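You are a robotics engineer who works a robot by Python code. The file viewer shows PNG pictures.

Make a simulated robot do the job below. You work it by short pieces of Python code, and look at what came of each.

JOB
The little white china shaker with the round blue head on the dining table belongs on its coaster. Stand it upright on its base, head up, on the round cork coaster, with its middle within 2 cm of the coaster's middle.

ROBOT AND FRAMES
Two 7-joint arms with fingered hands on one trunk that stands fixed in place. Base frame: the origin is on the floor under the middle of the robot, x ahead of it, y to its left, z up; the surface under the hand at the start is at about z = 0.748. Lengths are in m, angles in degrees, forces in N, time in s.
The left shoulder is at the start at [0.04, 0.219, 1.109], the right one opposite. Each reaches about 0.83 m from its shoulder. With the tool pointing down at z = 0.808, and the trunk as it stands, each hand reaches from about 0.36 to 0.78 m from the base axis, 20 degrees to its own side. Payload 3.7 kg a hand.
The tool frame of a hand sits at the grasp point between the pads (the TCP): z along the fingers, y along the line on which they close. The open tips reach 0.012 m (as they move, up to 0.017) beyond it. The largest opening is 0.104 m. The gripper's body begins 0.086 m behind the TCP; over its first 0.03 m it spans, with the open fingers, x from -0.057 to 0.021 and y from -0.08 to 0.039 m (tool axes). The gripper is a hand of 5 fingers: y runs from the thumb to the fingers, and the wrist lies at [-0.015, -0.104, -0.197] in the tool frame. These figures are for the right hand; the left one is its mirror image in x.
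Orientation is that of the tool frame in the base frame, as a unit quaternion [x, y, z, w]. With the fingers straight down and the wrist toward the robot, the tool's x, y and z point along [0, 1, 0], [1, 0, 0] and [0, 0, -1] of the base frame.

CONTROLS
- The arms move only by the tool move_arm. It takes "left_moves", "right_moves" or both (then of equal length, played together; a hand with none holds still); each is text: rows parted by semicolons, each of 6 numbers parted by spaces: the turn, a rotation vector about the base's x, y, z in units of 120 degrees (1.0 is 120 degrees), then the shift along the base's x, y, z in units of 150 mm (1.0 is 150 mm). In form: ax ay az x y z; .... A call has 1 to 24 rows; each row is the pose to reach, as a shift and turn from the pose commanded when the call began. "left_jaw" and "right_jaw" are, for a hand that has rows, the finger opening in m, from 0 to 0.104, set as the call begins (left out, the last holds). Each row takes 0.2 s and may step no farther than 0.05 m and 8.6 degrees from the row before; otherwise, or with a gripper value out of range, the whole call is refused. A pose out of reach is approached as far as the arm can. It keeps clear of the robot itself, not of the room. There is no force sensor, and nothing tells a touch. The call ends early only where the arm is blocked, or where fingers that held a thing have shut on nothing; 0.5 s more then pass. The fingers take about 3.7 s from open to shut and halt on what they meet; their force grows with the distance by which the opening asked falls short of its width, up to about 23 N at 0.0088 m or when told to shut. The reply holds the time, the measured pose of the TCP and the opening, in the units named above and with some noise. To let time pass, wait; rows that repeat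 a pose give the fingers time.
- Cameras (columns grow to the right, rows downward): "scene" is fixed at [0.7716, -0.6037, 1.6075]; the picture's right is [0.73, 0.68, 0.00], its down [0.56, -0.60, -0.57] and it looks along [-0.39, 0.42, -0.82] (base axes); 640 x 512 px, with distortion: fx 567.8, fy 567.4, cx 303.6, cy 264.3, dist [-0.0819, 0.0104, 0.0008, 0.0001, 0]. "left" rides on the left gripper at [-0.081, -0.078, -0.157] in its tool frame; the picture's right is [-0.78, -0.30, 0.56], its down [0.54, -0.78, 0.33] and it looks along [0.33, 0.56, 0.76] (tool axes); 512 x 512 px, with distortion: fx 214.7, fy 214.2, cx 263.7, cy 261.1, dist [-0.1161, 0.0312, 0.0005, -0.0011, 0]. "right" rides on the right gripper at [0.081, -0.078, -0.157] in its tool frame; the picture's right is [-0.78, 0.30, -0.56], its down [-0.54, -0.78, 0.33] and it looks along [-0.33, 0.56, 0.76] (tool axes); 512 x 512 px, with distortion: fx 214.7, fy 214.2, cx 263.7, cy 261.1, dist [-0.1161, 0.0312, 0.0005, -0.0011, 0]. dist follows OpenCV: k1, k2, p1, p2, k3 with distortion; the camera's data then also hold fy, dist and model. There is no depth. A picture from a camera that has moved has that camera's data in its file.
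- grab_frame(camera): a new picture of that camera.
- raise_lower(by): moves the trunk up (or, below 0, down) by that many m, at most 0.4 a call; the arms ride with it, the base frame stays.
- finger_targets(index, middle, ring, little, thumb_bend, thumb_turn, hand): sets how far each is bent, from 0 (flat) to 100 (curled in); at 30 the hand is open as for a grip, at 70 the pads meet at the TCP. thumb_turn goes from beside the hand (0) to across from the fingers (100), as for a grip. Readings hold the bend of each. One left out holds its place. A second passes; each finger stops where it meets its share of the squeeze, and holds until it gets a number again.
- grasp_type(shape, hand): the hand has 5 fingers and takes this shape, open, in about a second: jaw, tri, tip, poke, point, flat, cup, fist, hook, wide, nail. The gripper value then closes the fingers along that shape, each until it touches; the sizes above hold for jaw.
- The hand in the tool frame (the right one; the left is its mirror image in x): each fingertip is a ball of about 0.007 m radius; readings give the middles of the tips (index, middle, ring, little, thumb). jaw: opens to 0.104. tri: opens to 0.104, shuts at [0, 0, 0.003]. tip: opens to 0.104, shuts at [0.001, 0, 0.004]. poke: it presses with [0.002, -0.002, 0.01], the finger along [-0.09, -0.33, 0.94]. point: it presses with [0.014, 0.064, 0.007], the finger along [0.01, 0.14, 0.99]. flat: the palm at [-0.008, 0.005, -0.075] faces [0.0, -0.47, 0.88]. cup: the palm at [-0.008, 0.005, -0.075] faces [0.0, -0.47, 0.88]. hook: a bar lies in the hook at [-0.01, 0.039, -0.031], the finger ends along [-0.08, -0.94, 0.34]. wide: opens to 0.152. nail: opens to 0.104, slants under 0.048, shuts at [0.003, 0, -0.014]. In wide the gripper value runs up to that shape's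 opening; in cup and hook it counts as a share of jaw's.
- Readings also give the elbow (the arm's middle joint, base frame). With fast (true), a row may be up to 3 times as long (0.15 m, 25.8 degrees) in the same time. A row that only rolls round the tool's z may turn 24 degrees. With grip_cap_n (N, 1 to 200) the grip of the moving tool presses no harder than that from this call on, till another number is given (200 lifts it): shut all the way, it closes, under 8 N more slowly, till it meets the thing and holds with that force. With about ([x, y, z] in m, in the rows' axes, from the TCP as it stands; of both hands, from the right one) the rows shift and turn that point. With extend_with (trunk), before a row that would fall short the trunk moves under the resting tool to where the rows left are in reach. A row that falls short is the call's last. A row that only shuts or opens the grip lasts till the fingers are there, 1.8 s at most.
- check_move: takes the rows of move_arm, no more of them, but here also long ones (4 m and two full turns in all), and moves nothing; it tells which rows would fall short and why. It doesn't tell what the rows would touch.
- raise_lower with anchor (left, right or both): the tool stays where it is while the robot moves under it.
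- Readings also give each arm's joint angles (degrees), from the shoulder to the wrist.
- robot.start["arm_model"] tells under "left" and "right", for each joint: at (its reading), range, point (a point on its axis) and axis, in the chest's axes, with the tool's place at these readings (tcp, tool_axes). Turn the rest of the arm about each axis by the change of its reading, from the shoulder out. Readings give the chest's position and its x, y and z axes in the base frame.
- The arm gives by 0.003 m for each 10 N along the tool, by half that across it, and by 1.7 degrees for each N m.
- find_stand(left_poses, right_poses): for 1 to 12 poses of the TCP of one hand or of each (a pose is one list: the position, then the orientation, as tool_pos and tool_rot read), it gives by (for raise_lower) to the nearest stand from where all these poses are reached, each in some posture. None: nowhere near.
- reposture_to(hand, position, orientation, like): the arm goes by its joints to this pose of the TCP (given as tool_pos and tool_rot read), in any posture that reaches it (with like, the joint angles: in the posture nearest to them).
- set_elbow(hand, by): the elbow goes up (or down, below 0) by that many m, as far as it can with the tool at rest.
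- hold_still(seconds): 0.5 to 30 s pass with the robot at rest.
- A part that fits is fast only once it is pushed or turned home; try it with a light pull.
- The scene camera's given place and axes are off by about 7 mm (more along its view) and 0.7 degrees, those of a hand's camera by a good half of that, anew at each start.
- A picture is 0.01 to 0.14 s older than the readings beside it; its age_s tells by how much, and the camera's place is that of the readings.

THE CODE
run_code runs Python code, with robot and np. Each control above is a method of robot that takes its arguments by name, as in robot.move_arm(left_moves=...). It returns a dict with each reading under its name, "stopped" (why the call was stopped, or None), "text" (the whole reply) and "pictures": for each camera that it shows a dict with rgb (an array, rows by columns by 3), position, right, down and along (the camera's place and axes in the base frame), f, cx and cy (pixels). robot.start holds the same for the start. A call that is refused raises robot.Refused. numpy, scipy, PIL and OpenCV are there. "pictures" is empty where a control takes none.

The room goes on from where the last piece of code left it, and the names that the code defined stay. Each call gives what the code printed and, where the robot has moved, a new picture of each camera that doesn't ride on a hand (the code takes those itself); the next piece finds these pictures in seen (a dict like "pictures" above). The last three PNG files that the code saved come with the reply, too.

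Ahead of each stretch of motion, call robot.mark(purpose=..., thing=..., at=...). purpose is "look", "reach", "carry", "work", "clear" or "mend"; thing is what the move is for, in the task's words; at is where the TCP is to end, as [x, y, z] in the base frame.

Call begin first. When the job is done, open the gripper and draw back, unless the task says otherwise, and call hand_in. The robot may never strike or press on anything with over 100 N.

Request:
begin()

```text
The code runs in /workdir/runs/start0.
clock: 0.0
left_tool_pos: [0.4247, -0.0232, 1.1058]
left_tool_rot: [0.707, 0.707, -0.001, 0.0]
left_grip_width: 0.1035
left_shape: jaw
left_bend: [30.0, 30.0, 30.0, 30.0, 30.0, 97.0]
left_fingertips: [[-0.0062, 0.0578, 0.0029], [0.0115, 0.0594, 0.0047], [0.0274, 0.06, 0.0002], [0.0429, 0.0575, -0.0202], [0.0, -0.0584, 0.0025]]
left_joint angles: [107.3, 13.1, -71.5, 104.2, 74.1, -107.5, 85.6]
left_elbow: [0.34, 0.2733, 1.2065]
right_tool_pos: [0.3331, -0.4026, 1.1678]
right_tool_rot: [0.707, 0.707, 0.0, 0.0]
right_grip_width: 0.1038
right_shape: jaw
right_bend: [30.0, 30.0, 30.0, 30.0, 30.0, 97.0]
right_fingertips: [[0.0061, 0.058, 0.0024], [-0.011, 0.059, 0.0045], [-0.0285, 0.0588, 0.0004], [-0.0428, 0.057, -0.0192], [0.0004, -0.0585, 0.0015]]
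right_joint angles: [30.7, 105.6, 12.5, 113.0, 106.6, -89.3, 25.4]
right_elbow: [0.0089, -0.5232, 1.1962]
trunk travel left (down, up): [-0.346, 0.125]
chest position: [0.001, -0.0016, 1.114]
chest axes: [[1.0, 0.0, -0.0008], [0.0, 1.0, 0.0019], [0.0008, -0.0019, 1.0]]
at 0 s; pictures: scene
```

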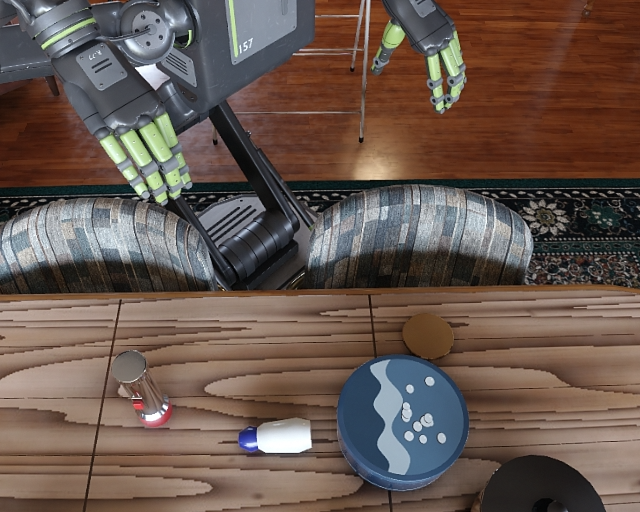

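```python
import cv2, json
from PIL import Image
from scipy.spatial.transform import Rotation as R
print(robot.start.keys())
for k,v in robot.start.items():
    if k not in('pictures','text'): print(k,v)
P=robot.start['pictures']['scene']
print({k:v for k,v in P.items() if k!='rgb'})
def save(p,name,box=None,s=1):
    im=Image.fromarray(np.asarray(p['rgb']).astype('uint8'))
    if box: im=im.crop(box)
    im=im.resize((int(im.width*s),int(im.height*s)),Image.BICUBIC); im.save(name)
save(P,'s.png',(200,290,500,512),4)
L=robot.grab_frame(camera='left'); Rr=robot.grab_frame(camera='right')
print(L.keys())
L0=L['pictures']['left'];R0=Rr['pictures']['right']
save(L0,'l.png',s=2);save(R0,'r.png',s=2)
```

```text
dict_keys(['stopped', 'text', 'clock', 'left_tool_pos', 'left_tool_rot', 'left_grip_width', 'left_shape', 'left_bend', 'left_fingertips', 'left_joint angles', 'left_elbow', 'right_tool_pos', 'right_tool_rot', 'right_grip_width', 'right_shape', 'right_bend', 'right_fingertips', 'right_joint angles', 'right_elbow', 'trunk travel left (down, up)', 'chest position', 'chest axes', 'pictures', 'arm_model'])
stopped None
clock 0.0
left_tool_pos [0.4247, -0.0232, 1.1058]
left_tool_rot [0.707, 0.707, -0.001, 0.0]
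left_grip_width 0.1035
left_shape jaw
left_bend [30.0, 30.0, 30.0, 30.0, 30.0, 97.0]
left_fingertips [[-0.0062, 0.0578, 0.0029], [0.0115, 0.0594, 0.0047], [0.0274, 0.06, 0.0002], [0.0429, 0.0575, -0.0202], [0.0, -0.0584, 0.0025]]
left_joint angles [107.3, 13.1, -71.5, 104.2, 74.1, -107.5, 85.6]
left_elbow [0.34, 0.2733, 1.2065]
right_tool_pos [0.3331, -0.4026, 1.1678]
right_tool_rot [0.707, 0.707, 0.0, 0.0]
right_grip_width 0.1038
right_shape jaw
right_bend [30.0, 30.0, 30.0, 30.0, 30.0, 97.0]
right_fingertips [[0.0061, 0.058, 0.0024], [-0.011, 0.059, 0.0045], [-0.0285, 0.0588, 0.0004], [-0.0428, 0.057, -0.0192], [0.0004, -0.0585, 0.0015]]
right_joint angles [30.7, 105.6, 12.5, 113.0, 106.6, -89.3, 25.4]
right_elbow [0.0089, -0.5232, 1.1962]
trunk travel left (down, up) [-0.346, 0.125]
chest position [0.001, -0.0016, 1.114]
chest axes [[1.0, 0.0, -0.0008], [0.0, 1.0, 0.0019], [0.0008, -0.0019, 1.0]]
arm_model {'left': {'at': [107.29, 13.11, -71.48, 104.23, 74.06, -107.47, 85.61], 'range': [[-66.0, 170.0], [-23.0, 147.0], [-147.0, 147.0], [2.0, 144.0], [-164.0, 164.0], [-115.0, 115.0], [-172.0, 172.0]], 'point': [[0.0391, 0.1528, -0.0047], [0.0391, 0.2213, -0.0048], [0.1276, 0.2429, 0.0228], [0.3362, 0.275, 0.0945], [0.3434, 0.1858, 0.1288], [0.3193, -0.0034, 0.1858], [0.3524, -0.0035, 0.1419]], 'axis': [[0.0, -1.0, 0.0019], [-0.298, 0.0018, 0.9546], [-0.9297, -0.2275, -0.2898], [0.3513, -0.3111, -0.8831], [0.1212, 0.9504, -0.2865], [-0.7962, -0.0793, -0.5998], [-0.6018, 0.0018, 0.7987]], 'slides': [False, False, False, False, False, False, False], 'tcp': [0.4237, -0.0189, -0.0114], 'tool_axes': [[-0.0012, 1.0, -0.0031], [1.0, 0.0012, -0.0001], [-0.0001, -0.0031, -1.0]]}, 'right': {'at': [30.72, 105.61, 12.52, 113.03, 106.56, -89.31, 25.42], 'range': [[-66.0, 170.0], [-23.0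, 147.0], [-147.0, 147.0], [2.0, 144.0], [-164.0, 164.0], [-115.0, 115.0], [-172.0, 172.0]], 'point': [[0.0391, -0.1485, -0.0041], [0.0391, -0.217, -0.004], [0.026, -0.3086, 0.0182], [0.0101, -0.5212, 0.0835], [0.0814, -0.498, 0.1431], [0.2263, -0.4121, 0.2493], [0.2594, -0.4122, 0.2055]], 'axis': [[0.0, -1.0, 0.0019], [-0.8592, -0.001, -0.5116], [-0.1376, -0.9627, 0.2331], [-0.6673, 0.264, 0.6964], [0.7275, 0.4315, 0.5334], [0.3432, -0.9021, 0.2616], [0.6028, -0.0021, -0.7979]], 'slides': [False, False, False, False, False, False, False], 'tcp': [0.3309, -0.3976, 0.0522], 'tool_axes': [[-0.0008, 1.0, -0.0032], [1.0, 0.0008, 0.0012], [0.0012, -0.0032, -1.0]]}}
{'position': array([ 0.7716, -0.6037,  1.6075]), 'right': array([0.7322, 0.6811, 0.    ]), 'down': array([ 0.5592, -0.6011, -0.5709]), 'along': array([-0.3888,  0.418 , -0.821 ]), 'f': 567.8, 'cx': 303.6, 'cy': 264.3, 'fy': 567.4, 'dist': array([-0.0819,  0.0104,  0.0008,  0.0001,  0.    ]), 'model': 'radial', 'age_s': 0.043}
dict_keys(['stopped', 'text', 'taken', 'pictures'])
at 0 s; pictures: s.png, l.png, r.png
```

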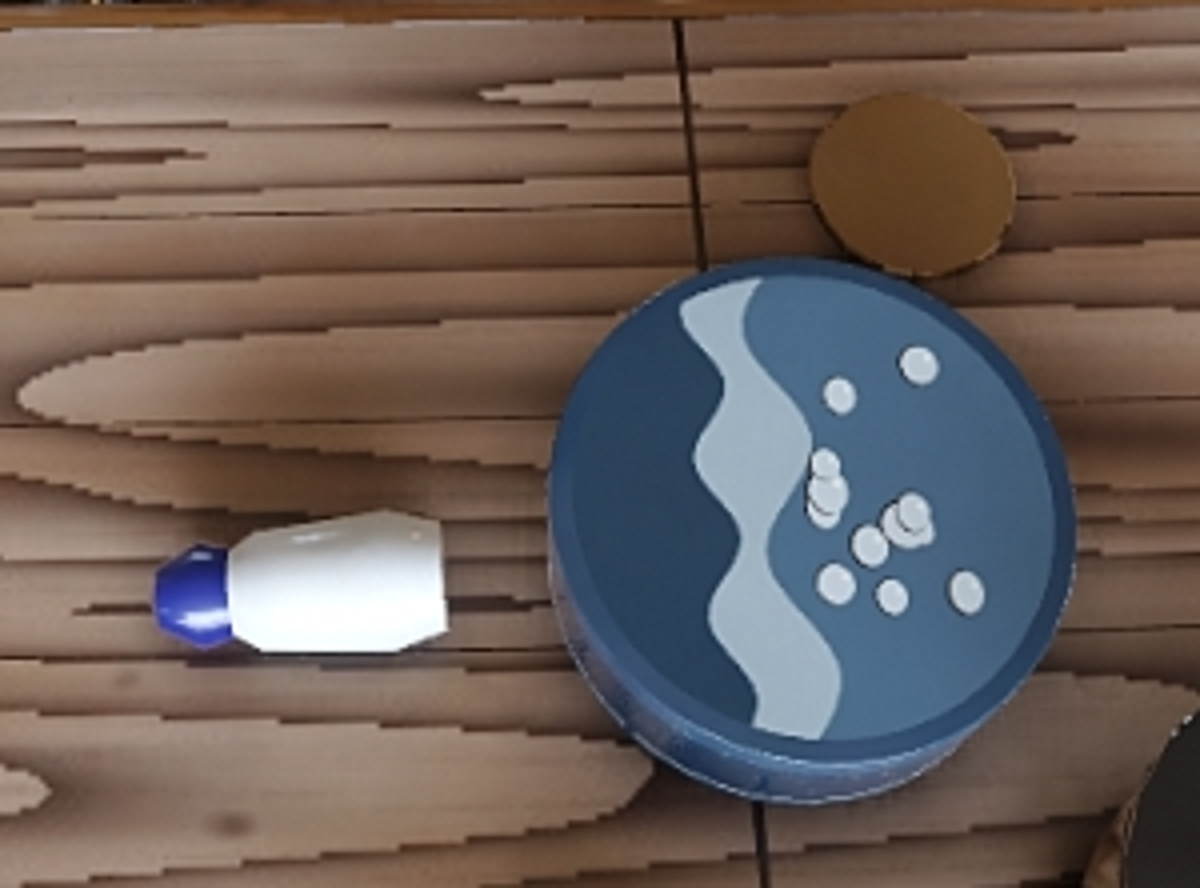

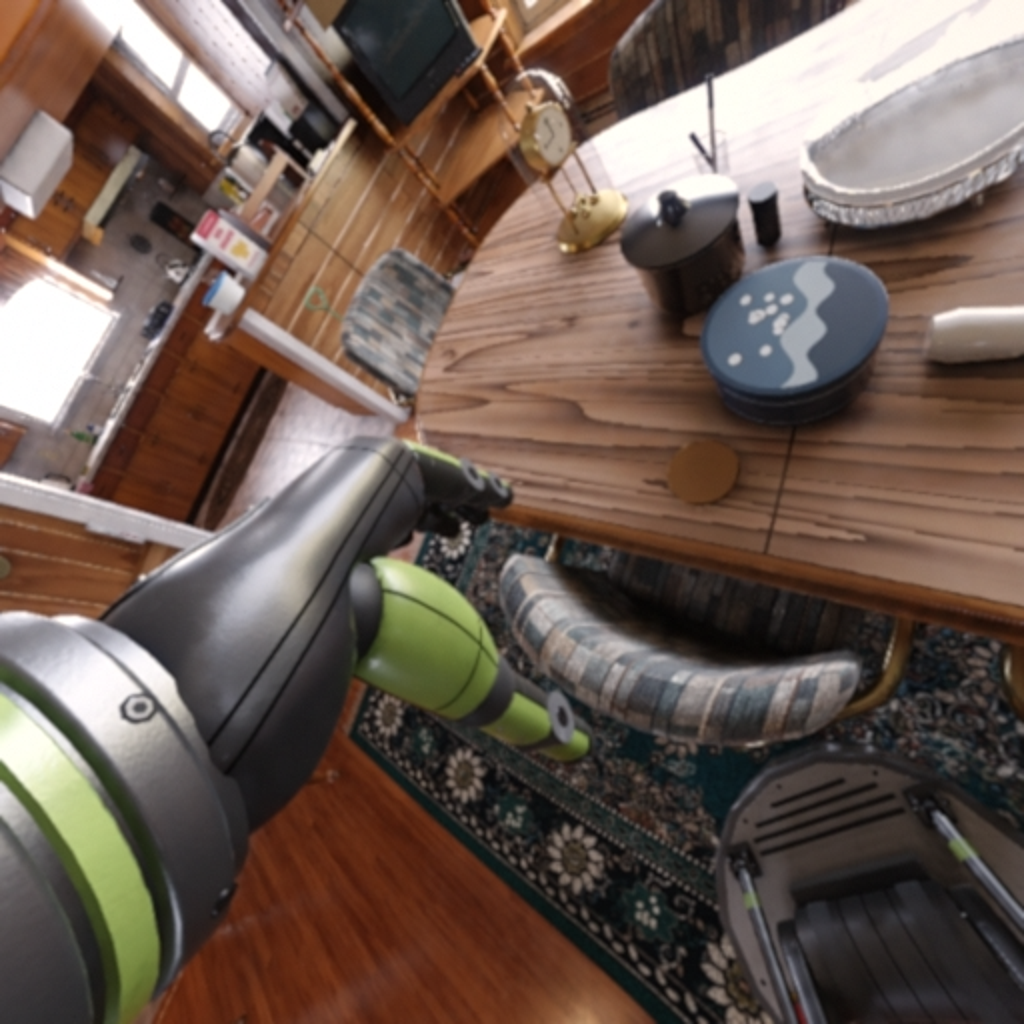

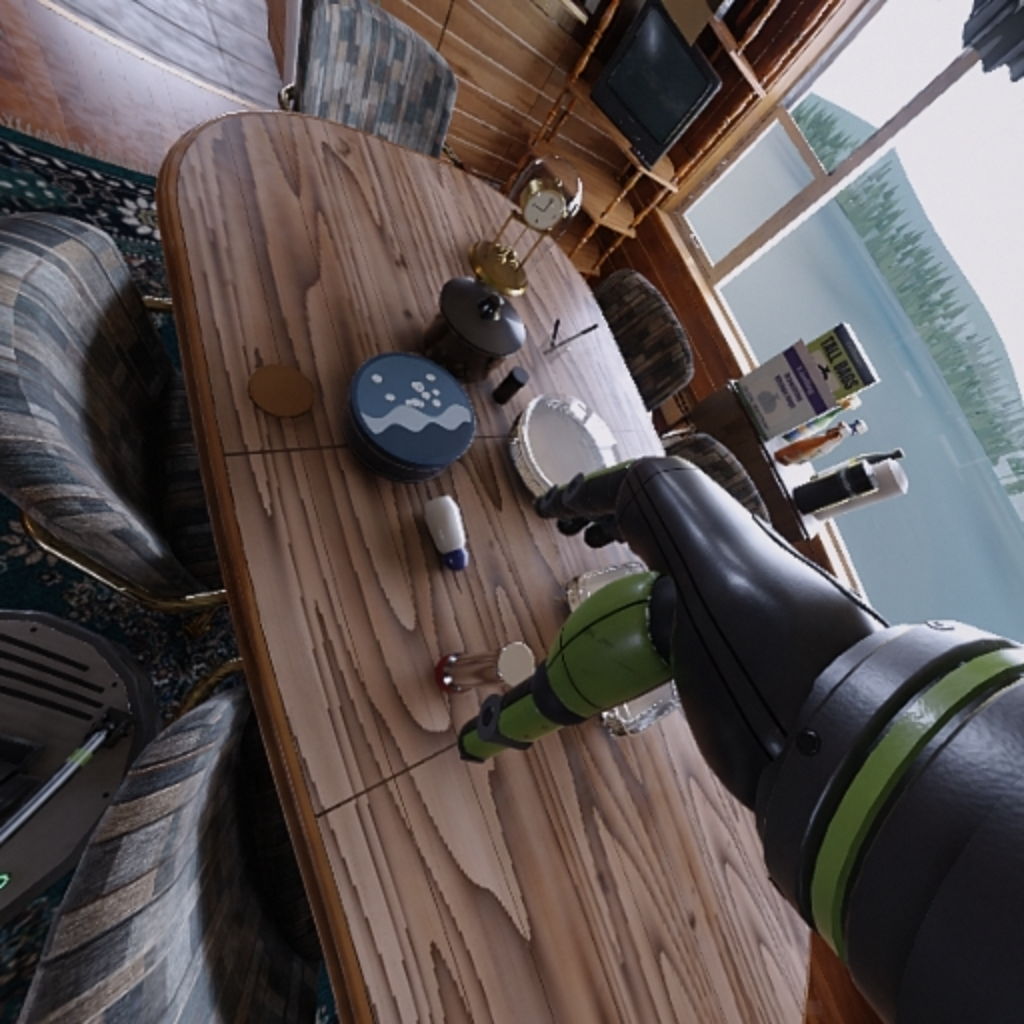

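```python
def K(p): return np.array([[p['f'],0,p['cx']],[0,p.get('fy',p['f']),p['cy']],[0,0,1.]])
def ray(p,u,v):
    n=cv2.undistortPointsIter(np.array([[[u,v]]],float),K(p),np.array(p['dist'],float),None,None,(3,100,1e-9))[0,0]
    d=n[0]*np.array(p['right'])+n[1]*np.array(p['down'])+np.array(p['along'])
    return np.array(p['position'],float),d/np.linalg.norm(d)
def onz(p,u,v,z):
    o,d=ray(p,u,v); return o+d*(z-o[2])/d[2]
def proj(p,X):
    X=np.atleast_2d(X)-np.array(p['position'])
    c=np.stack([X@np.array(p['right']),X@np.array(p['down']),X@np.array(p['along'])],1)
    return cv2.projectPoints(c,np.zeros(3),np.zeros(3),K(p),np.array(p['dist'],float))[0][:,0]
def tri(*obs):
    A=np.zeros((3,3));b=np.zeros(3);rs=[ray(*o) for o in obs]
    for o,d in rs:
        M=np.eye(3)-np.outer(d,d);A+=M;b+=M@o
    X=np.linalg.solve(A,b)
    return X.round(4),[round(float(np.linalg.norm(np.cross(X-o,d))),4) for o,d in rs]
np.set_printoptions(precision=4,suppress=True)
S0=P
print('coaster',tri((S0,428,335.8),(L0,351.5,235.5),(R0,140,195)))
for p,u,v in((S0,428,335.8),(L0,351.5,235.5),(R0,140,195)): print(onz(p,u,v,0.752))
print('dot',tri((S0,429.5,381),(L0,367,179.5),(R0,188,189)))
print('seam',tri((S0,369.5,295),(L0,383,276),(R0,112,227)))
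print('seam2',tri((S0,121.5,300),(R0,158.5,408)))
print('head',tri((S0,249,439),(R0,227.5,279)))
print('mill top',tri((S0,129,366),(R0,257.5,331.5)))
print('mill bottom',onz(S0,155,411,.752))
for u,v in[(238,439),(257,439),(311,433.5),(297,417.5),(299,453)]:print(u,v,onz(S0,u,v,.775))
for u,v in[(402,335),(454,337),(428,313),(428,359)]:print(u,v,onz(S0,u,v,.752))
save(R0,'r.png',(160,200,290,330),8)
save(L0,'l.png',(412,110,512,210),8)
save(S0,'s.png',(225,395,345,475),10)
```

```text
coaster (array([ 0.623 , -0.1367,  0.7549]), [0.0023, 0.0044, 0.0056])
[ 0.6214 -0.1326  0.752 ]
[ 0.6289 -0.1346  0.752 ]
[ 0.6206 -0.1408  0.752 ]
dot (array([ 0.6823, -0.2364,  0.8289]), [0.0023, 0.0061, 0.0068])
seam (array([ 0.4972, -0.1411,  0.751 ]), [0.0039, 0.0021, 0.0057])
seam2 (array([ 0.1852, -0.4517,  0.7638]), [0.0071, 0.0071])
head (array([ 0.5315, -0.4696,  0.7772]), [0.004, 0.004])
mill top (array([ 0.3884, -0.5353,  0.9259]), [0.0048, 0.0048])
mill bottom [ 0.3867 -0.5325  0.752 ]
238 439 [ 0.521  -0.4769  0.775 ]
257 439 [ 0.5415 -0.4576  0.775 ]
311 433.5 [ 0.5943 -0.3969  0.775 ]
297 417.5 [ 0.5621 -0.3931  0.775 ]
299 453 [ 0.6012 -0.4303  0.775 ]
402 335 [ 0.5879 -0.1615  0.752 ]
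454 337 [ 0.6555 -0.1044  0.752 ]
428 313 [ 0.5951 -0.0963  0.752 ]
428 359 [ 0.647  -0.1677  0.752 ]
at 0 s; pictures: r.png, l.png, s.png
```

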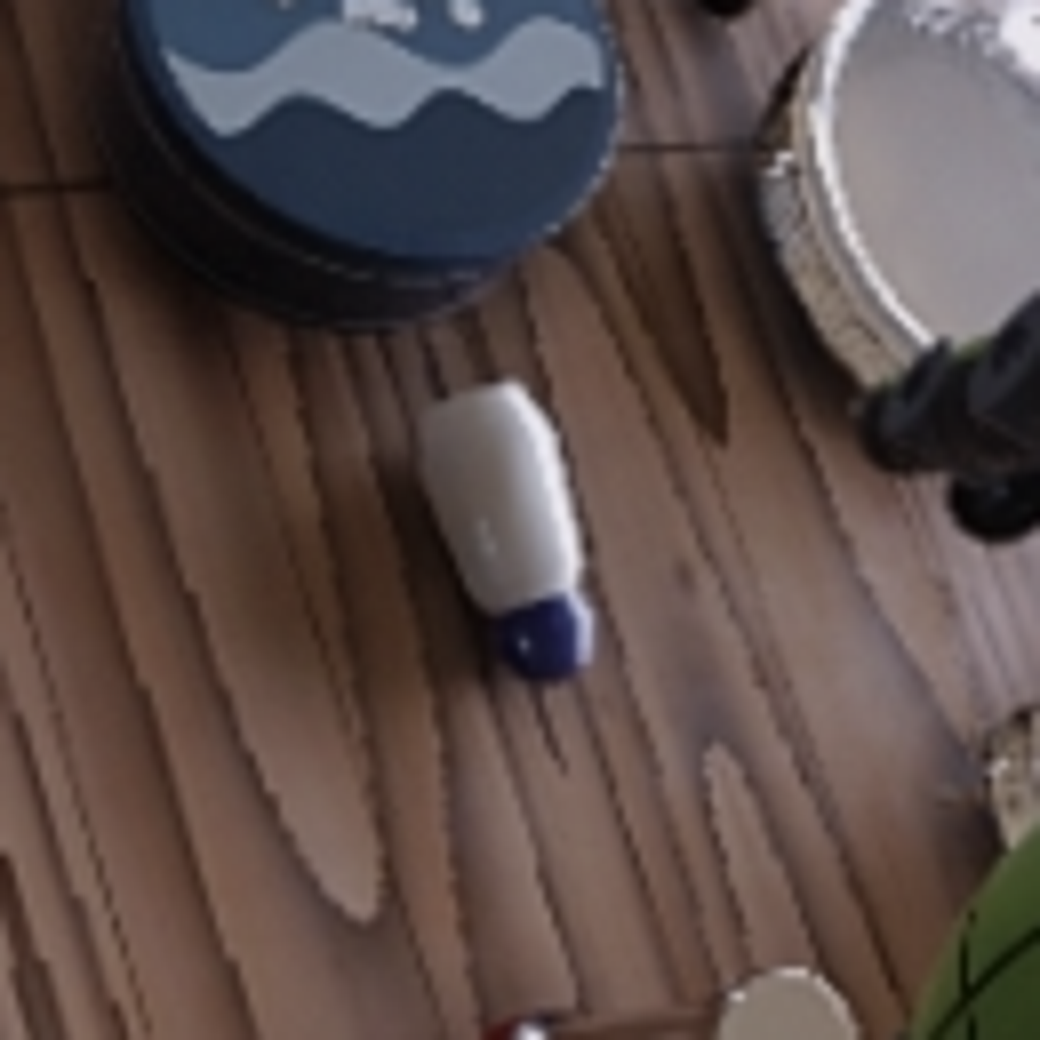

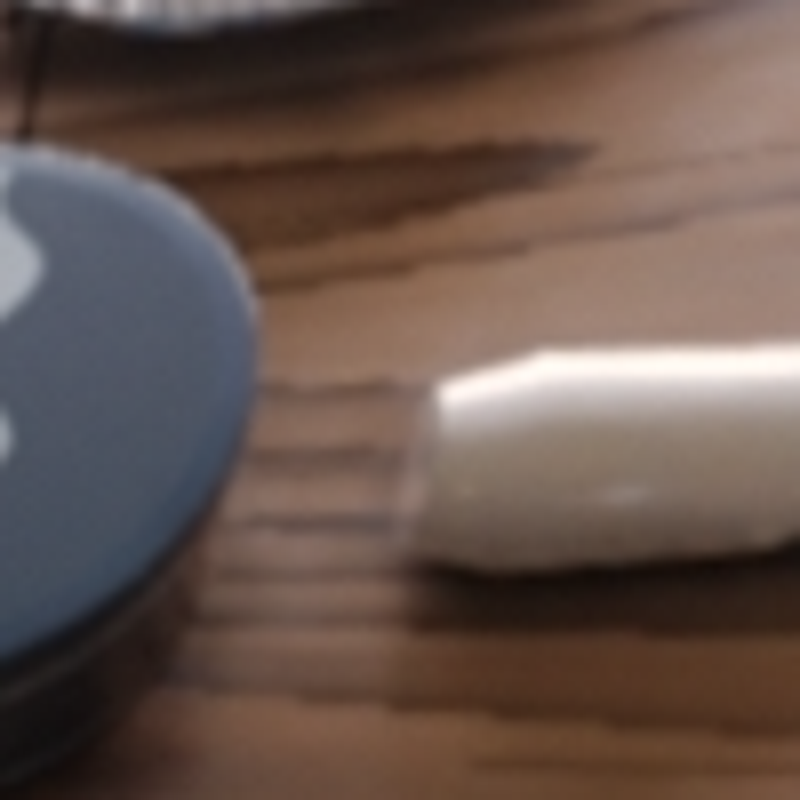

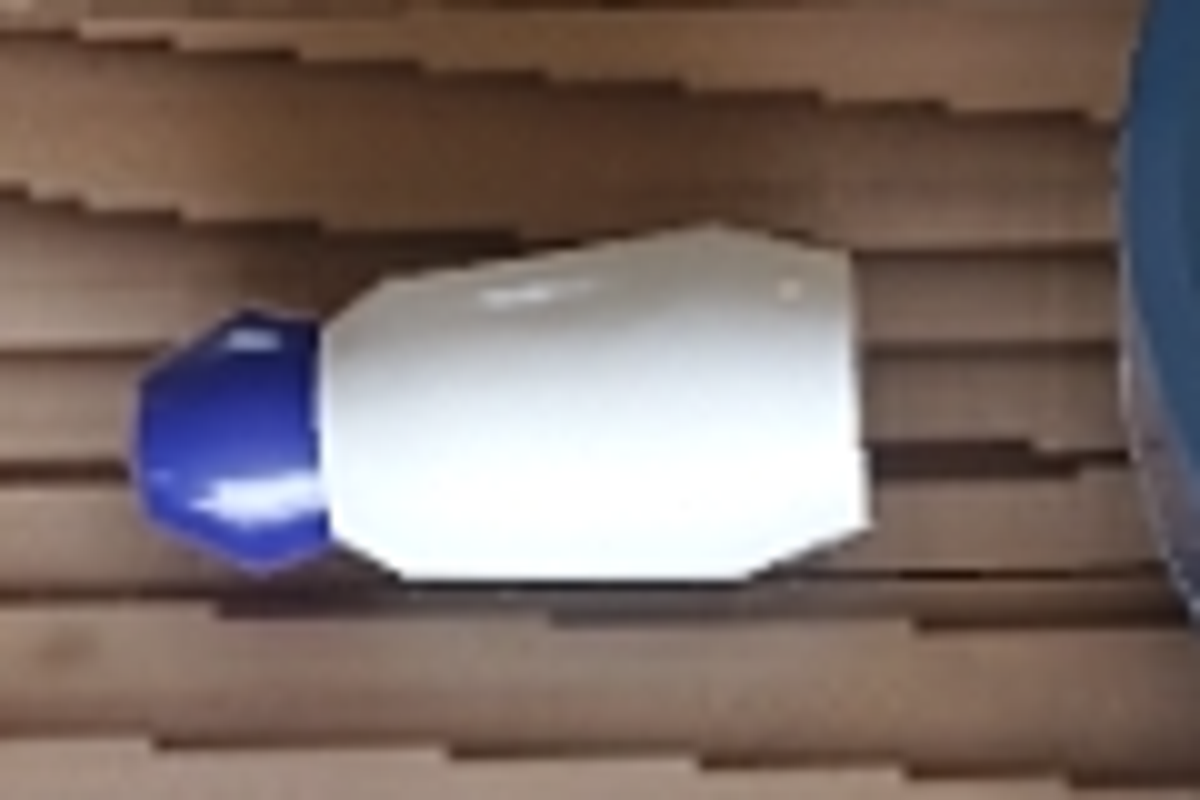

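```python
def ortho(p,z,x0=0.1,x1=1.1,y0=-0.9,y1=0.3,res=0.00125):
    xs=np.arange(x1,x0,-res);ys=np.arange(y1,y0,-res)
    X,Y=np.meshgrid(xs,ys,indexing='ij')
    pts=np.stack([X.ravel(),Y.ravel(),np.full(X.size,z)],1)
    uv=proj(p,pts).reshape(X.shape+(2,)).astype('float32')
    im=cv2.remap(np.asarray(p['rgb']).astype('uint8'),uv[...,0],uv[...,1],cv2.INTER_CUBIC).copy()
    for x in np.arange(np.ceil(x0*10)/10,x1,0.1):
        r=int((x1-x)/res);cv2.line(im,(0,r),(im.shape[1],r),(0,255,255),1);cv2.putText(im,'%.1f'%x,(2,r-2),0,.45,(255,255,0),1)
    for y in np.arange(np.ceil(y0*10)/10,y1,0.1):
        c=int((y1-y)/res);cv2.line(im,(c,0),(c,im.shape[0]),(0,255,255),1);cv2.putText(im,'%.1f'%y,(c+2,12),0,.45,(255,255,0),1)
    return im
for n,p in(('s',S0),('l',L0),('r',R0)): Image.fromarray(ortho(p,0.748)).save('o%s.png'%n)
AM=robot.start['arm_model']['right']
CH=np.array(robot.start['chest position']);CA=np.array(robot.start['chest axes']).T
def fk(q,dz=0):
    Rm=np.eye(3);t=np.zeros(3);pts=[]
    for i in range(7):
        a=np.array(AM['axis'][i]);a=a/np.linalg.norm(a);p=np.array(AM['point'][i])
        pts.append(Rm@p+t)
        Ri=R.from_rotvec(a*np.radians(q[i]-AM['at'][i])).as_matrix()
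        t=Rm@(p-Ri@p)+t;Rm=Rm@Ri
    tcp=Rm@np.array(AM['tcp'])+t;Ro=Rm@np.array(AM['tool_axes']).T
    o=CH+[0,0,dz]
    return CA@tcp+o,CA@Ro,np.array(pts)@CA.T+o
print(fk(AM['at']))
print('tin',[onz(S0,u,v,.826) for u,v in[(338,412),(469,422),(400,354),(405,480)]])
print('chair L end',tri((S0,530,240),(L0,258,282)),'chair R end',tri((S0,315,235),(L0,425,330)))
```

```text
(array([ 0.3319, -0.3993,  1.1652]), array([[-0.0008,  1.    ,  0.0004],
       [ 1.    ,  0.0008, -0.0013],
       [-0.0013,  0.0004, -1.    ]]), array([[ 0.0401, -0.1501,  1.1096],
       [ 0.0401, -0.2186,  1.1096],
       [ 0.027 , -0.3102,  1.1316],
       [ 0.0112, -0.523 ,  1.1965],
       [ 0.0825, -0.4999,  1.2561],
       [ 0.2275, -0.4142,  1.3623],
       [ 0.2606, -0.4142,  1.3185]]))
tin [array([ 0.6122, -0.3603,  0.826 ]), array([ 0.7593, -0.2456,  0.826 ]), array([ 0.6214, -0.2276,  0.826 ]), array([ 0.741 , -0.3712,  0.826 ])]
chair L end (array([0.6497, 0.1479, 0.7776]), [0.0013, 0.0013]) chair R end (array([ 0.3644, -0.1404,  0.812 ]), [0.0028, 0.0028])
at 0 s; pictures: os.png, ol.png, or.png
```

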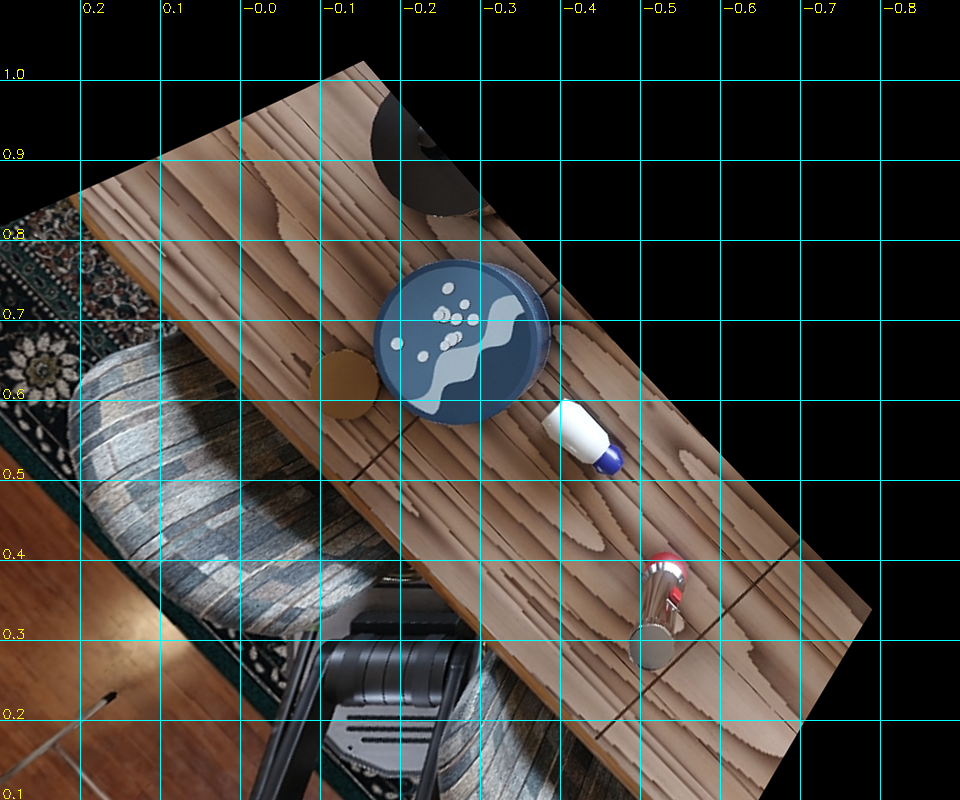

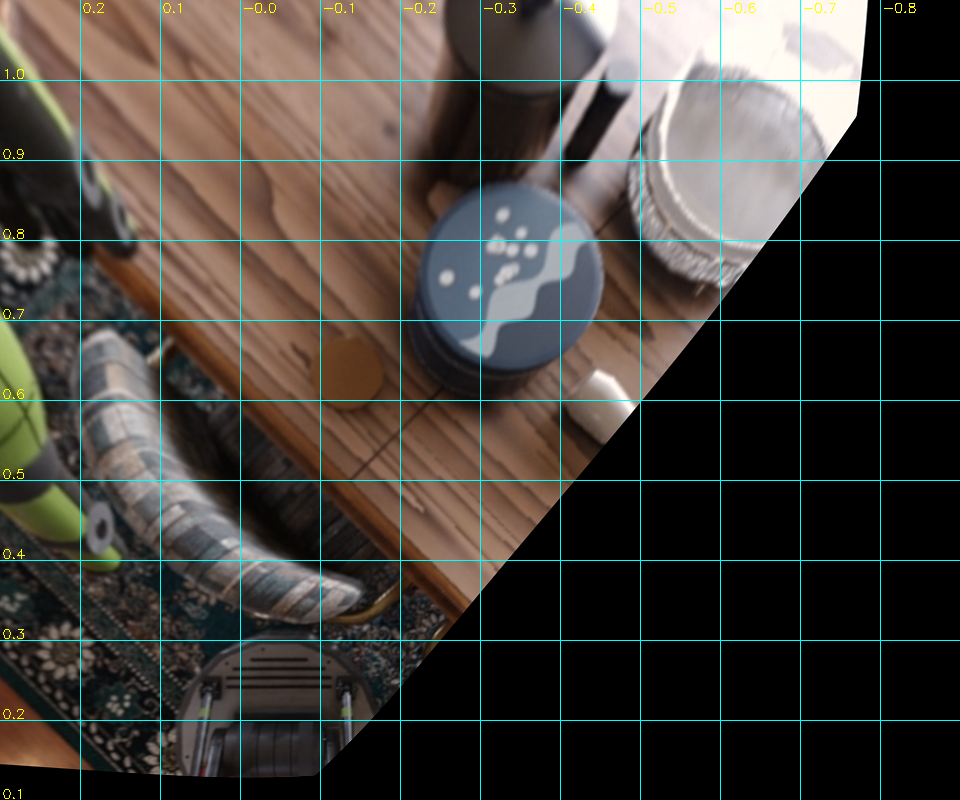

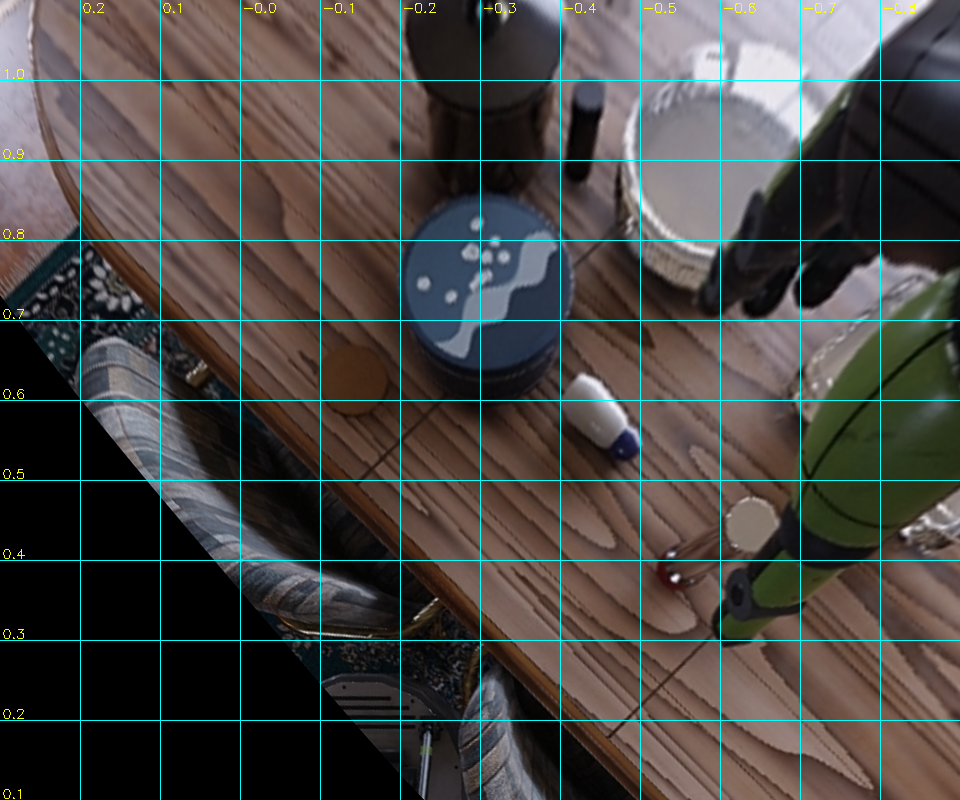

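```python
from scipy.optimize import least_squares
RG=np.array(AM['range'])
def ik(p,Ro,q0,dz=0,w=1e-4):
    q0=np.array(q0,float)
    def f(q):
        t,Rq,_=fk(q,dz)
        return np.r_[(t-p)*10,R.from_matrix(Rq@Ro.T).as_rotvec()*3,w*(q-q0)]
    s=least_squares(f,np.clip(q0,RG[:,0]+1,RG[:,1]-1),bounds=(RG[:,0],RG[:,1]))
    return s.x,np.linalg.norm(s.fun[:6])
def hv(a): return np.array([np.cos(np.radians(a)),np.sin(np.radians(a)),0])
Z=np.array([0,0,1.])
def Rpick(th,hd=47.5,roll=0):
    b=hv(hd);t=np.radians(th)
    z=-Z*np.cos(t)+b*np.sin(t);x=b*np.cos(t)+Z*np.sin(t)
    return R.from_rotvec(b*np.radians(roll)).as_matrix()@np.stack([x,np.cross(z,x),z],1)
def Rplace(th,h):
    b=hv(h);t=np.radians(th)
    z=b*np.cos(t)-Z*np.sin(t);x=-Z*np.cos(t)-b*np.sin(t)
    return np.stack([x,np.cross(z,x),z],1)
q0=AM['at']
for th in(15,25,35):
    q,e=ik(np.array([0.568,-0.43,0.772]),Rpick(th),q0);pts=fk(q)[2]
    print('pick',th,q.round(0),round(e,4),'elbow',pts[3],'wrist',pts[5])
    for h in(20,0,-20,-40,-60):
        q2,e=ik(np.array([0.623,-0.137,0.80]),Rplace(th-4,h),q);pts=fk(q2)[2]
        print('   place',h,q2.round(0),round(e,4),'elbow',pts[3],'wrist',pts[5])
def rowtxt(p0,R0_,poses):
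    return '; '.join(' '.join('%.5f'%v for v in np.r_[np.degrees(R.from_matrix(Rm@R0_.T).as_rotvec())/120,(np.array(p)-p0)/0.15]) for p,Rm in poses)
pc=np.array(robot.start['right_tool_pos']);Rc=R.from_quat(robot.start['right_tool_rot']).as_matrix()
for h in (0,-20,-40):
    r=robot.check_move(right_moves=rowtxt(pc,Rc,[([0.56,-0.44,0.88],Rpick(30)),([0.568,-0.43,0.772],Rpick(30)),([0.55,-0.41,0.9],Rpick(30)),([0.623,-0.137,0.87],Rplace(26,h)),([0.623,-0.137,0.80],Rplace(26,h))]))
    print(h,r['text'])
```

```text
pick 15 [ 28.  49. -22.  86.  29. -66.  63.] 0.0 elbow [ 0.1581 -0.4513  0.928 ] wrist [ 0.4468 -0.4078  0.9586]
   place 20 [ 42.  40. -59.  73. -27.  31.  -4.] 0.0001 elbow [ 0.2186 -0.4104  0.9296] wrist [ 0.4795 -0.3003  0.8524]
   place 0 [ 36.  40. -57.  87. -33.  -1.   1.] 0.0 elbow [ 0.1975 -0.4082  0.9088] wrist [ 0.4323 -0.2414  0.8524]
   place -20 [ 39.  35. -67.  92. -36. -34.   8.] 0.0 elbow [ 0.2174 -0.3864  0.906 ] wrist [ 0.4081 -0.1699  0.8524]
   place -40 [ 44.  25. -74.  88. -34. -61.  10.] 0.0 elbow [ 0.2501 -0.3356  0.9016] wrist [ 0.4098 -0.0944  0.8524]
   place -60 [ 50.  12. -79.  74. -30. -82.  15.] 0.0 elbow [ 0.2847 -0.2674  0.9125] wrist [ 0.4373 -0.0241  0.8524]
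pick 25 [ 21.  48. -14.  87.  34. -58.  62.] 0.0 elbow [ 0.1342 -0.4517  0.9151] wrist [ 0.4255 -0.431   0.9444]
   place 20 [ 52.  43. -70.  75. -34.  28.  14.] 0.0 elbow [ 0.237  -0.4208  0.9633] wrist [ 0.4908 -0.2962  0.8847]
   place 0 [ 54.  45. -79.  89. -13.  -6.   2.] 0.0 elbow [ 0.2347 -0.428   0.9706] wrist [ 0.4443 -0.2414  0.8847]
   place -20 [ 42.  36. -65.  95. -13. -34.  -6.] 0.0 elbow [ 0.2239 -0.3907  0.9156] wrist [ 0.4194 -0.174   0.8847]
   place -40 [ 42.  25. -66.  91. -22. -59.   3.] 0.0 elbow [ 0.2446 -0.3378  0.8974] wrist [ 0.419  -0.1021  0.8847]
   place -60 [ 48.  14. -70.  79. -24. -80.  12.] 0.0 elbow [ 0.2775 -0.2757  0.906 ] wrist [ 0.4433 -0.0344  0.8847]
pick 35 [ 14.  46.  -5.  87.  40. -49.  58.] 0.0 elbow [ 0.1142 -0.4441  0.8981] wrist [ 0.4063 -0.452   0.9249]
   place 20 [ 61.  43. -80.  74. -41.  30.  33.] 0.0 elbow [ 0.2572 -0.4209  0.9956] wrist [ 0.5072 -0.2902  0.9145]
   place 0 [ 71.  45. -99.  89.   8.  -6.   1.] 0.0001 elbow [ 0.2659 -0.4274  1.0292] wrist [ 0.4617 -0.2414  0.9144]
   place -20 [ 44.  36. -61.  95.   9. -37. -19.] 0.0 elbow [ 0.2317 -0.3907  0.9233] wrist [ 0.4358 -0.1799  0.9144]
   place -40 [ 42.  25. -58.  93.  -9. -59.  -5.] 0.0 elbow [ 0.2435 -0.3372  0.8961] wrist [ 0.4324 -0.1133  0.9144]
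   place -60 [ 46.  14. -62.  82. -18. -77.   8.] 0.0 elbow [ 0.2712 -0.2803  0.9003] wrist [ 0.452  -0.0495  0.9144]
0 every row is in reach
right fingertips at the last pose, as now bent (base frame): [[0.622, -0.077, 0.793], [0.63, -0.076, 0.808], [0.634, -0.076, 0.825], [0.623, -0.078, 0.847], [0.623, -0.194, 0.799]]
-20 every row is in reach
right fingertips at the last pose, as now bent (base frame): [[0.641, -0.081, 0.793], [0.65, -0.083, 0.808], [0.653, -0.084, 0.825], [0.643, -0.082, 0.847], [0.603, -0.191, 0.799]]
-40 every row is in reach
right fingertips at the last pose, as now bent (base frame): [[0.659, -0.091, 0.793], [0.666, -0.096, 0.808], [0.669, -0.098, 0.825], [0.66, -0.093, 0.847], [0.585, -0.182, 0.799]]
at 0 s; pictures: scene
```

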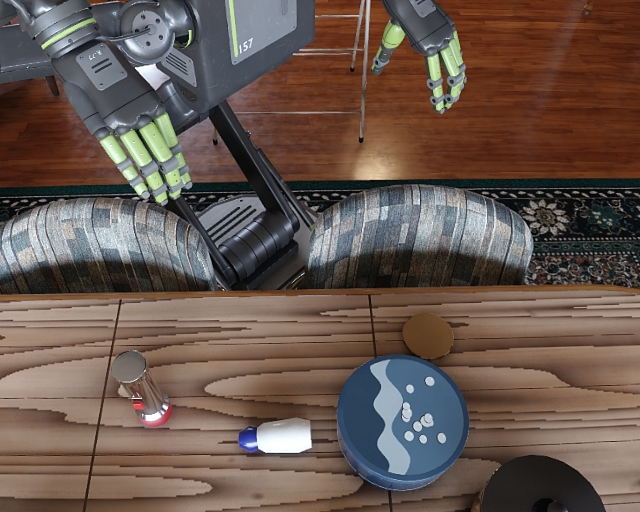

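```python
def state(r,h='right'): return np.array(r[h+'_tool_pos']),R.from_quat(r[h+'_tool_rot']).as_matrix()
def draw(p,name,pts,box,s,lines=[]):
    im=Image.fromarray(np.asarray(p['rgb']).astype('uint8')).crop(box);im=np.array(im.resize((im.width*s,im.height*s),Image.BICUBIC))
    T=lambda X:((proj(p,np.array(X,float))-box[:2]+.5)*s-.5).round().astype(int)
    if len(pts):
        for u in T(pts): cv2.circle(im,tuple(map(int,u)),4,(255,0,0),-1)
    for l in lines: cv2.polylines(im,[T(l).astype('int32')],False,(0,255,0),1)
    Image.fromarray(im).save(name)
pts=[]
for h in('left','right'):
    p,Rm=state(robot.start,h);pts+=list(np.array(robot.start[h+'_fingertips'])@Rm.T+p)
pts+=[L0['position'],R0['position']]+list(fk(q0)[2])
print(proj(S0,np.array(pts)))
draw(S0,'a.png',pts,(0,0,260,220),4);draw(S0,'b.png',pts,(320,0,500,130),6)
p,Rm=state(robot.start);draw(R0,'c.png',np.array(robot.start['right_fingertips'])@Rm.T+p,(200,210,380,400),5)
```

```text
[[ 434.9921  104.3292]
 [ 443.0342   99.9022]
 [ 450.492    92.2174]
 [ 458.2916   74.3218]
 [ 371.5756   66.1535]
 [ 173.7733  184.1853]
 [ 162.1421  194.897 ]
 [ 147.9808  201.5126]
 [ 131.1905  195.6135]
 [ 105.3824  135.7699]
 [ 327.657   -23.6612]
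 [ 119.6678  -32.7343]
 [ 161.0463   14.589 ]
 [ 126.0415   33.1145]
 [  66.1917   43.8426]
 [-101.1525   71.8494]
 [ -85.446    43.1326]
 [   7.7082  -40.9292]
 [  42.7718   14.8934]]
at 0 s; pictures: a.png, b.png, c.png
```

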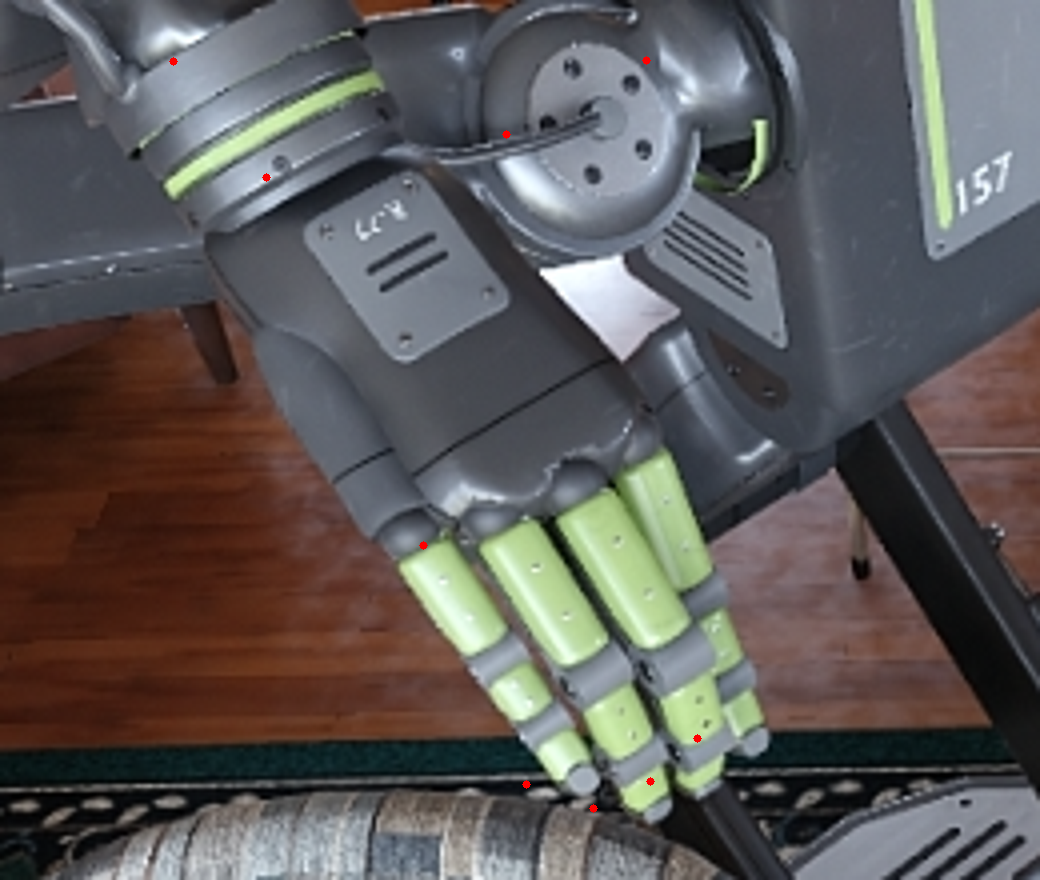

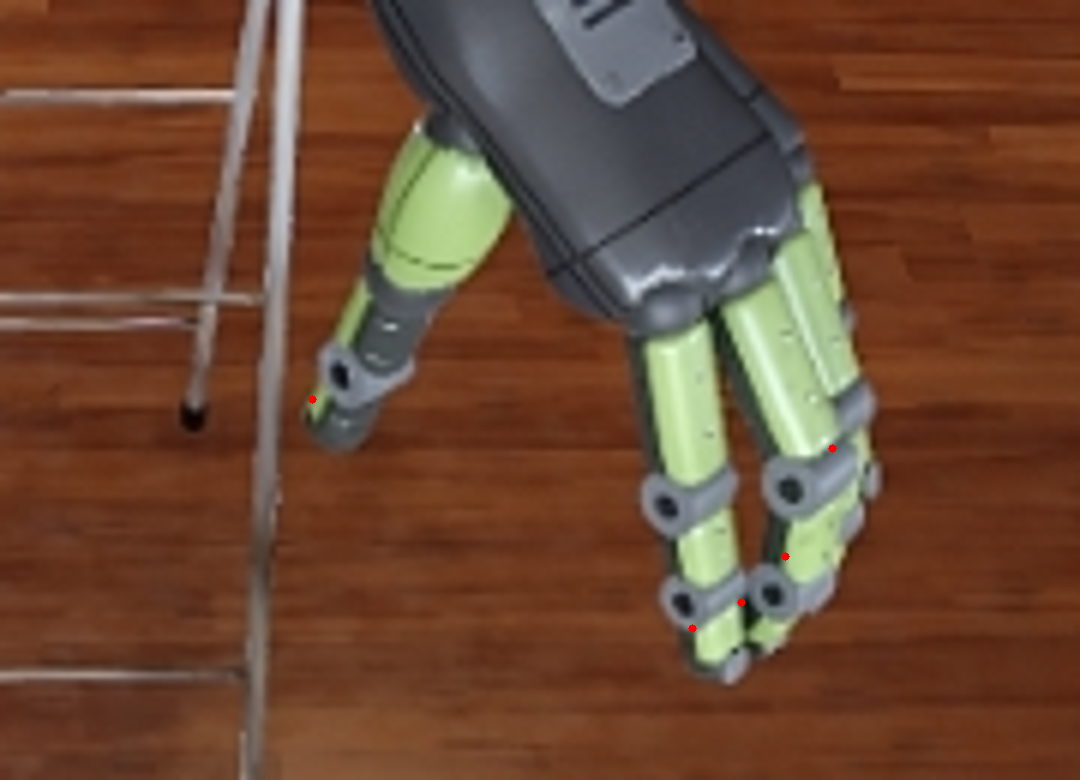

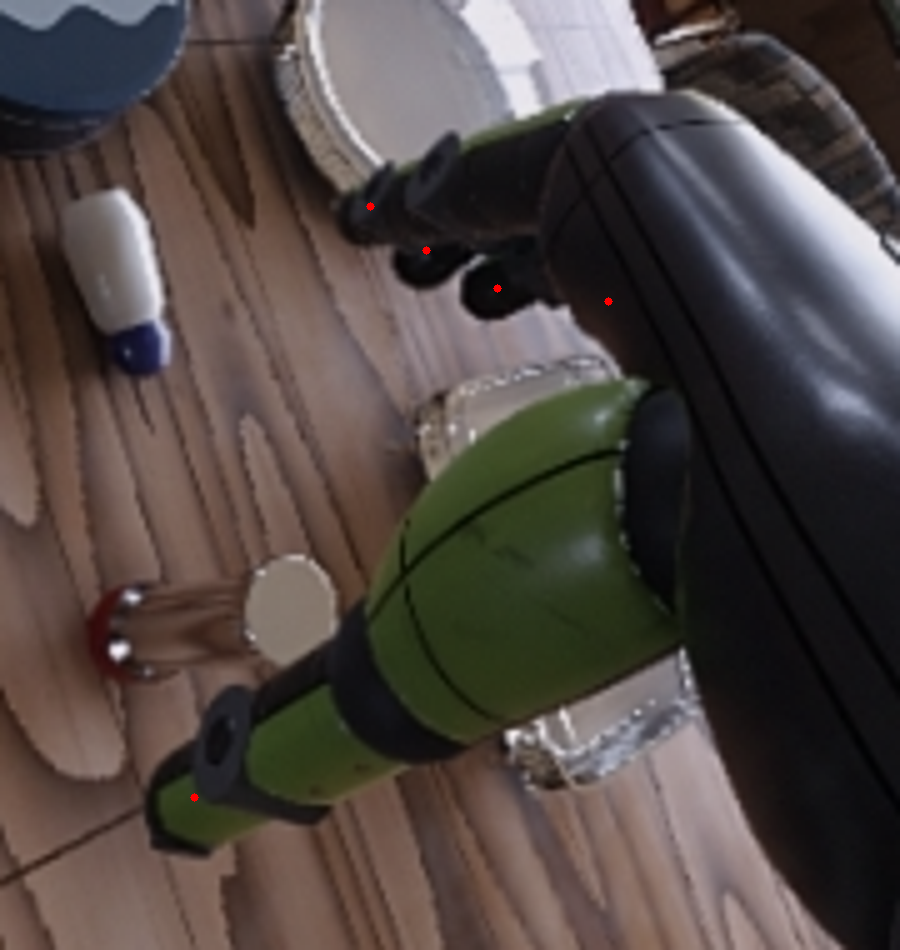

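```python
def corr(p,x):
    M=np.stack([p['right'],p['down'],p['along']],1)
    U,_,Vt=np.linalg.svd(M);M=U@Vt
    q=dict(p);q['position']=np.array(p['position'])+M@x[:3]
    M2=M@R.from_rotvec(x[3:6]).as_matrix();q['right'],q['down'],q['along']=M2.T
    return q
def orth(p,z,c,half,res=0.001):
    g=np.arange(-half,half+1)*res
    X,Y=np.meshgrid(c[0]+g,c[1]+g,indexing='ij')
    uv=proj(p,np.stack([X.ravel(),Y.ravel(),np.full(X.size,z)],1)).reshape(X.shape+(2,)).astype('float32')
    gi=cv2.cvtColor(np.asarray(p['rgb']).astype('uint8'),cv2.COLOR_RGB2GRAY).astype('float32')
    im=np.log(cv2.remap(gi,uv[...,0],uv[...,1],cv2.INTER_CUBIC).clip(0)+10)
    return cv2.GaussianBlur(im,(0,0),1.5)-cv2.GaussianBlur(im,(0,0),8)
def match(pa,pb,c,z,half=35,sr=16):
    A=orth(pa,z,c,half+sr)[sr:-sr,sr:-sr];B=orth(pb,z,c,half+sr)
    m=cv2.matchTemplate(B,A,cv2.TM_CCOEFF_NORMED);i,j=np.unravel_index(m.argmax(),m.shape)
    if min(i,j)==0 or max(i,j)==2*sr: return None
    di=.5*(m[i-1,j]-m[i+1,j])/(m[i-1,j]-2*m[i,j]+m[i+1,j]);dj=.5*(m[i,j-1]-m[i,j+1])/(m[i,j-1]-2*m[i,j]+m[i,j+1])
    return proj(pb,[c[0]+(i+di-sr)*.001,c[1]+(j+dj-sr)*.001,z])[0],m.max(),(round(i+di-sr,1),round(j+dj-sr,1))
views={'S0':(S0,0),'L0':(L0,1),'R0':(R0,2)}
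tracks=[]
for c,z,vs,kind in [((0.621,-0.133),.752,('L0','R0'),'free'),((0.54,-0.185),.748,('L0','R0'),'t'),((0.43,-0.44),.748,('R0',),'t'),((0.52,-0.57),.748,('R0',),'t'),((0.225,-0.49),.748,('R0',),'t'),((0.46,-0.21),.748,('L0','R0'),'t'),((0.81,-0.06),.748,('L0','R0'),'t'),((0.72,-0.285),.828,('L0','R0'),'tin'),((0.66,-0.26),.828,('L0','R0'),'tin'),((0.71,-0.34),.828,('L0','R0'),'tin'),((0.37,-0.36),.748,('R0',),'t'),((0.85,0.07),.748,('L0','R0'),'t')]:
    t={'S0':proj(S0,[c[0],c[1],z])[0]}
    for v in vs:
        m=match(S0,views[v][0],c,z,half=50 if kind=='free' else 35,sr=20);print(c,v,m)
        if m and m[1]>.6:t[v]=m[0]
    if len(t)>1:tracks.append((np.r_[c,z],kind,t))
p,Rm=state(robot.start);TR=np.array(robot.start['right_fingertips'])@Rm.T+p
p,Rm=state(robot.start,'left');TL=np.array(robot.start['left_fingertips'])@Rm.T+p
known=[('S0',TR[0],(187.2,184.5)),('S0',TR[1],(174.5,194.8)),('S0',TR[2],(161.5,200.7)),('S0',TR[3],(144.7,194)),('S0',TL[0],(439.8,109.5)),('S0',TL[1],(447,104.8)),('S0',TL[4],(375.3,70.3)),
('R0',TR[0],(272.5,252.9)),('R0',TR[1],(283.9,261.7)),('R0',TR[2],(297.9,267.9)),('R0',TR[4],(236.7,372.1))]
def BA():
    def f(x):
        cams={k:corr(p,x[6*i:6*i+6]) for k,(p,i) in views.items()}
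        r=[x[:3]/.006,x[3:6]/.01,x[6:9]/.003,x[9:12]/.006,x[12:15]/.003,x[15:18]/.006,[(x[18]-.748)/.003]]
        for v,X,uv in known:r.append((proj(cams[v],X)[0]-uv)/1.2)
        for i,(X0,kind,t) in enumerate(tracks):
            X=x[20+3*i:23+3*i]
            if kind=='t':r.append([(X[2]-x[18])/.0003])
            if kind=='tin':r.append([(X[2]-x[19])/.0005])
            for v,uv in t.items():r.append((proj(cams[v],X)[0]-uv)/.5)
        return np.concatenate(r)
    s=least_squares(f,np.r_[np.zeros(18),.748,.828,np.concatenate([t[0] for t in tracks])],loss='soft_l1',x_scale=.01)
    print(s.x[:18].reshape(3,6),s.x[18:20],'rms',np.sqrt((s.fun**2).mean()),'coaster',s.x[20:23]);return s.x
XC=BA()
```

```text
(0.621, -0.133) L0 (array([350.7106, 236.0959]), np.float32(0.5258409), (np.float64(7.7), np.float64(0.9)))
(0.621, -0.133) R0 (array([140.1805, 194.8827]), np.float32(0.64509815), (np.float64(0.3), np.float64(-7.9)))
(0.54, -0.185) L0 (array([390.0496, 247.9672]), np.float32(0.9351718), (np.float64(8.3), np.float64(-3.8)))
(0.54, -0.185) R0 (array([140.431 , 225.5966]), np.float32(0.9597218), (np.float64(2.3), np.float64(-10.7)))
(0.43, -0.44) R0 (array([203.8357, 306.8063]), np.float32(0.9674554), (np.float64(3.5), np.float64(-13.7)))
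(0.52, -0.57) R0 (array([252.2233, 300.0988]), np.float32(0.7156341), (np.float64(5.9), np.float64(-13.8)))
(0.225, -0.49) R0 (array([186.3218, 392.0304]), np.float32(0.96019334), (np.float64(2.7), np.float64(-16.2)))
(0.46, -0.21) L0 (array([424.757 , 270.3362]), np.float32(0.9174877), (np.float64(5.7), np.float64(-5.7)))
(0.46, -0.21) R0 (array([130.8113, 253.3392]), np.float32(0.9355071), (np.float64(1.7), np.float64(-11.7)))
(0.81, -0.06) L0 None
(0.81, -0.06) R0 (array([156.2418, 147.259 ]), np.float32(0.9525857), (np.float64(3.0), np.float64(-6.8)))
(0.72, -0.285) L0 (array([376.2669, 156.0607]), np.float32(0.91511154), (np.float64(11.7), np.float64(-2.4)))
(0.72, -0.285) R0 (array([209.7543, 191.5369]), np.float32(0.95826524), (np.float64(-1.5), np.float64(-8.2)))
(0.66, -0.26) L0 (array([382.8135, 177.0508]), np.float32(0.9044679), (np.float64(9.0), np.float64(-1.7)))
(0.66, -0.26) R0 (array([192.6293, 198.8889]), np.float32(0.96450555), (np.float64(-2.3), np.float64(-8.3)))
(0.71, -0.34) L0 (array([400.1711, 143.1324]), np.float32(0.8826076), (np.float64(11.2), np.float64(-3.7)))
(0.71, -0.34) R0 (array([223.7991, 204.7361]), np.float32(0.9507888), (np.float64(-1.2), np.float64(-8.7)))
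(0.37, -0.36) R0 (array([166.0103, 313.3497]), np.float32(0.9833208), (np.float64(2.2), np.float64(-14.1)))
(0.85, 0.07) L0 (array([261.4718, 222.1083]), np.float32(0.89057916), (np.float64(16.3), np.float64(6.8)))
(0.85, 0.07) R0 (array([128.2775, 116.0377]), np.float32(0.9264976), (np.float64(3.3), np.float64(-5.2)))
[[-0.0104 -0.0001 -0.0174 -0.0018  0.0038 -0.0115]
 [ 0.0055  0.0008 -0.0001 -0.0034  0.0019  0.0026]
 [ 0.0023 -0.0017 -0.0041  0.0014 -0.0054 -0.    ]] [0.7522 0.8275] rms 0.6301478557256635 coaster [ 0.6214 -0.1361  0.7538]
at 0 s; pictures: none, as the robot has not moved
```

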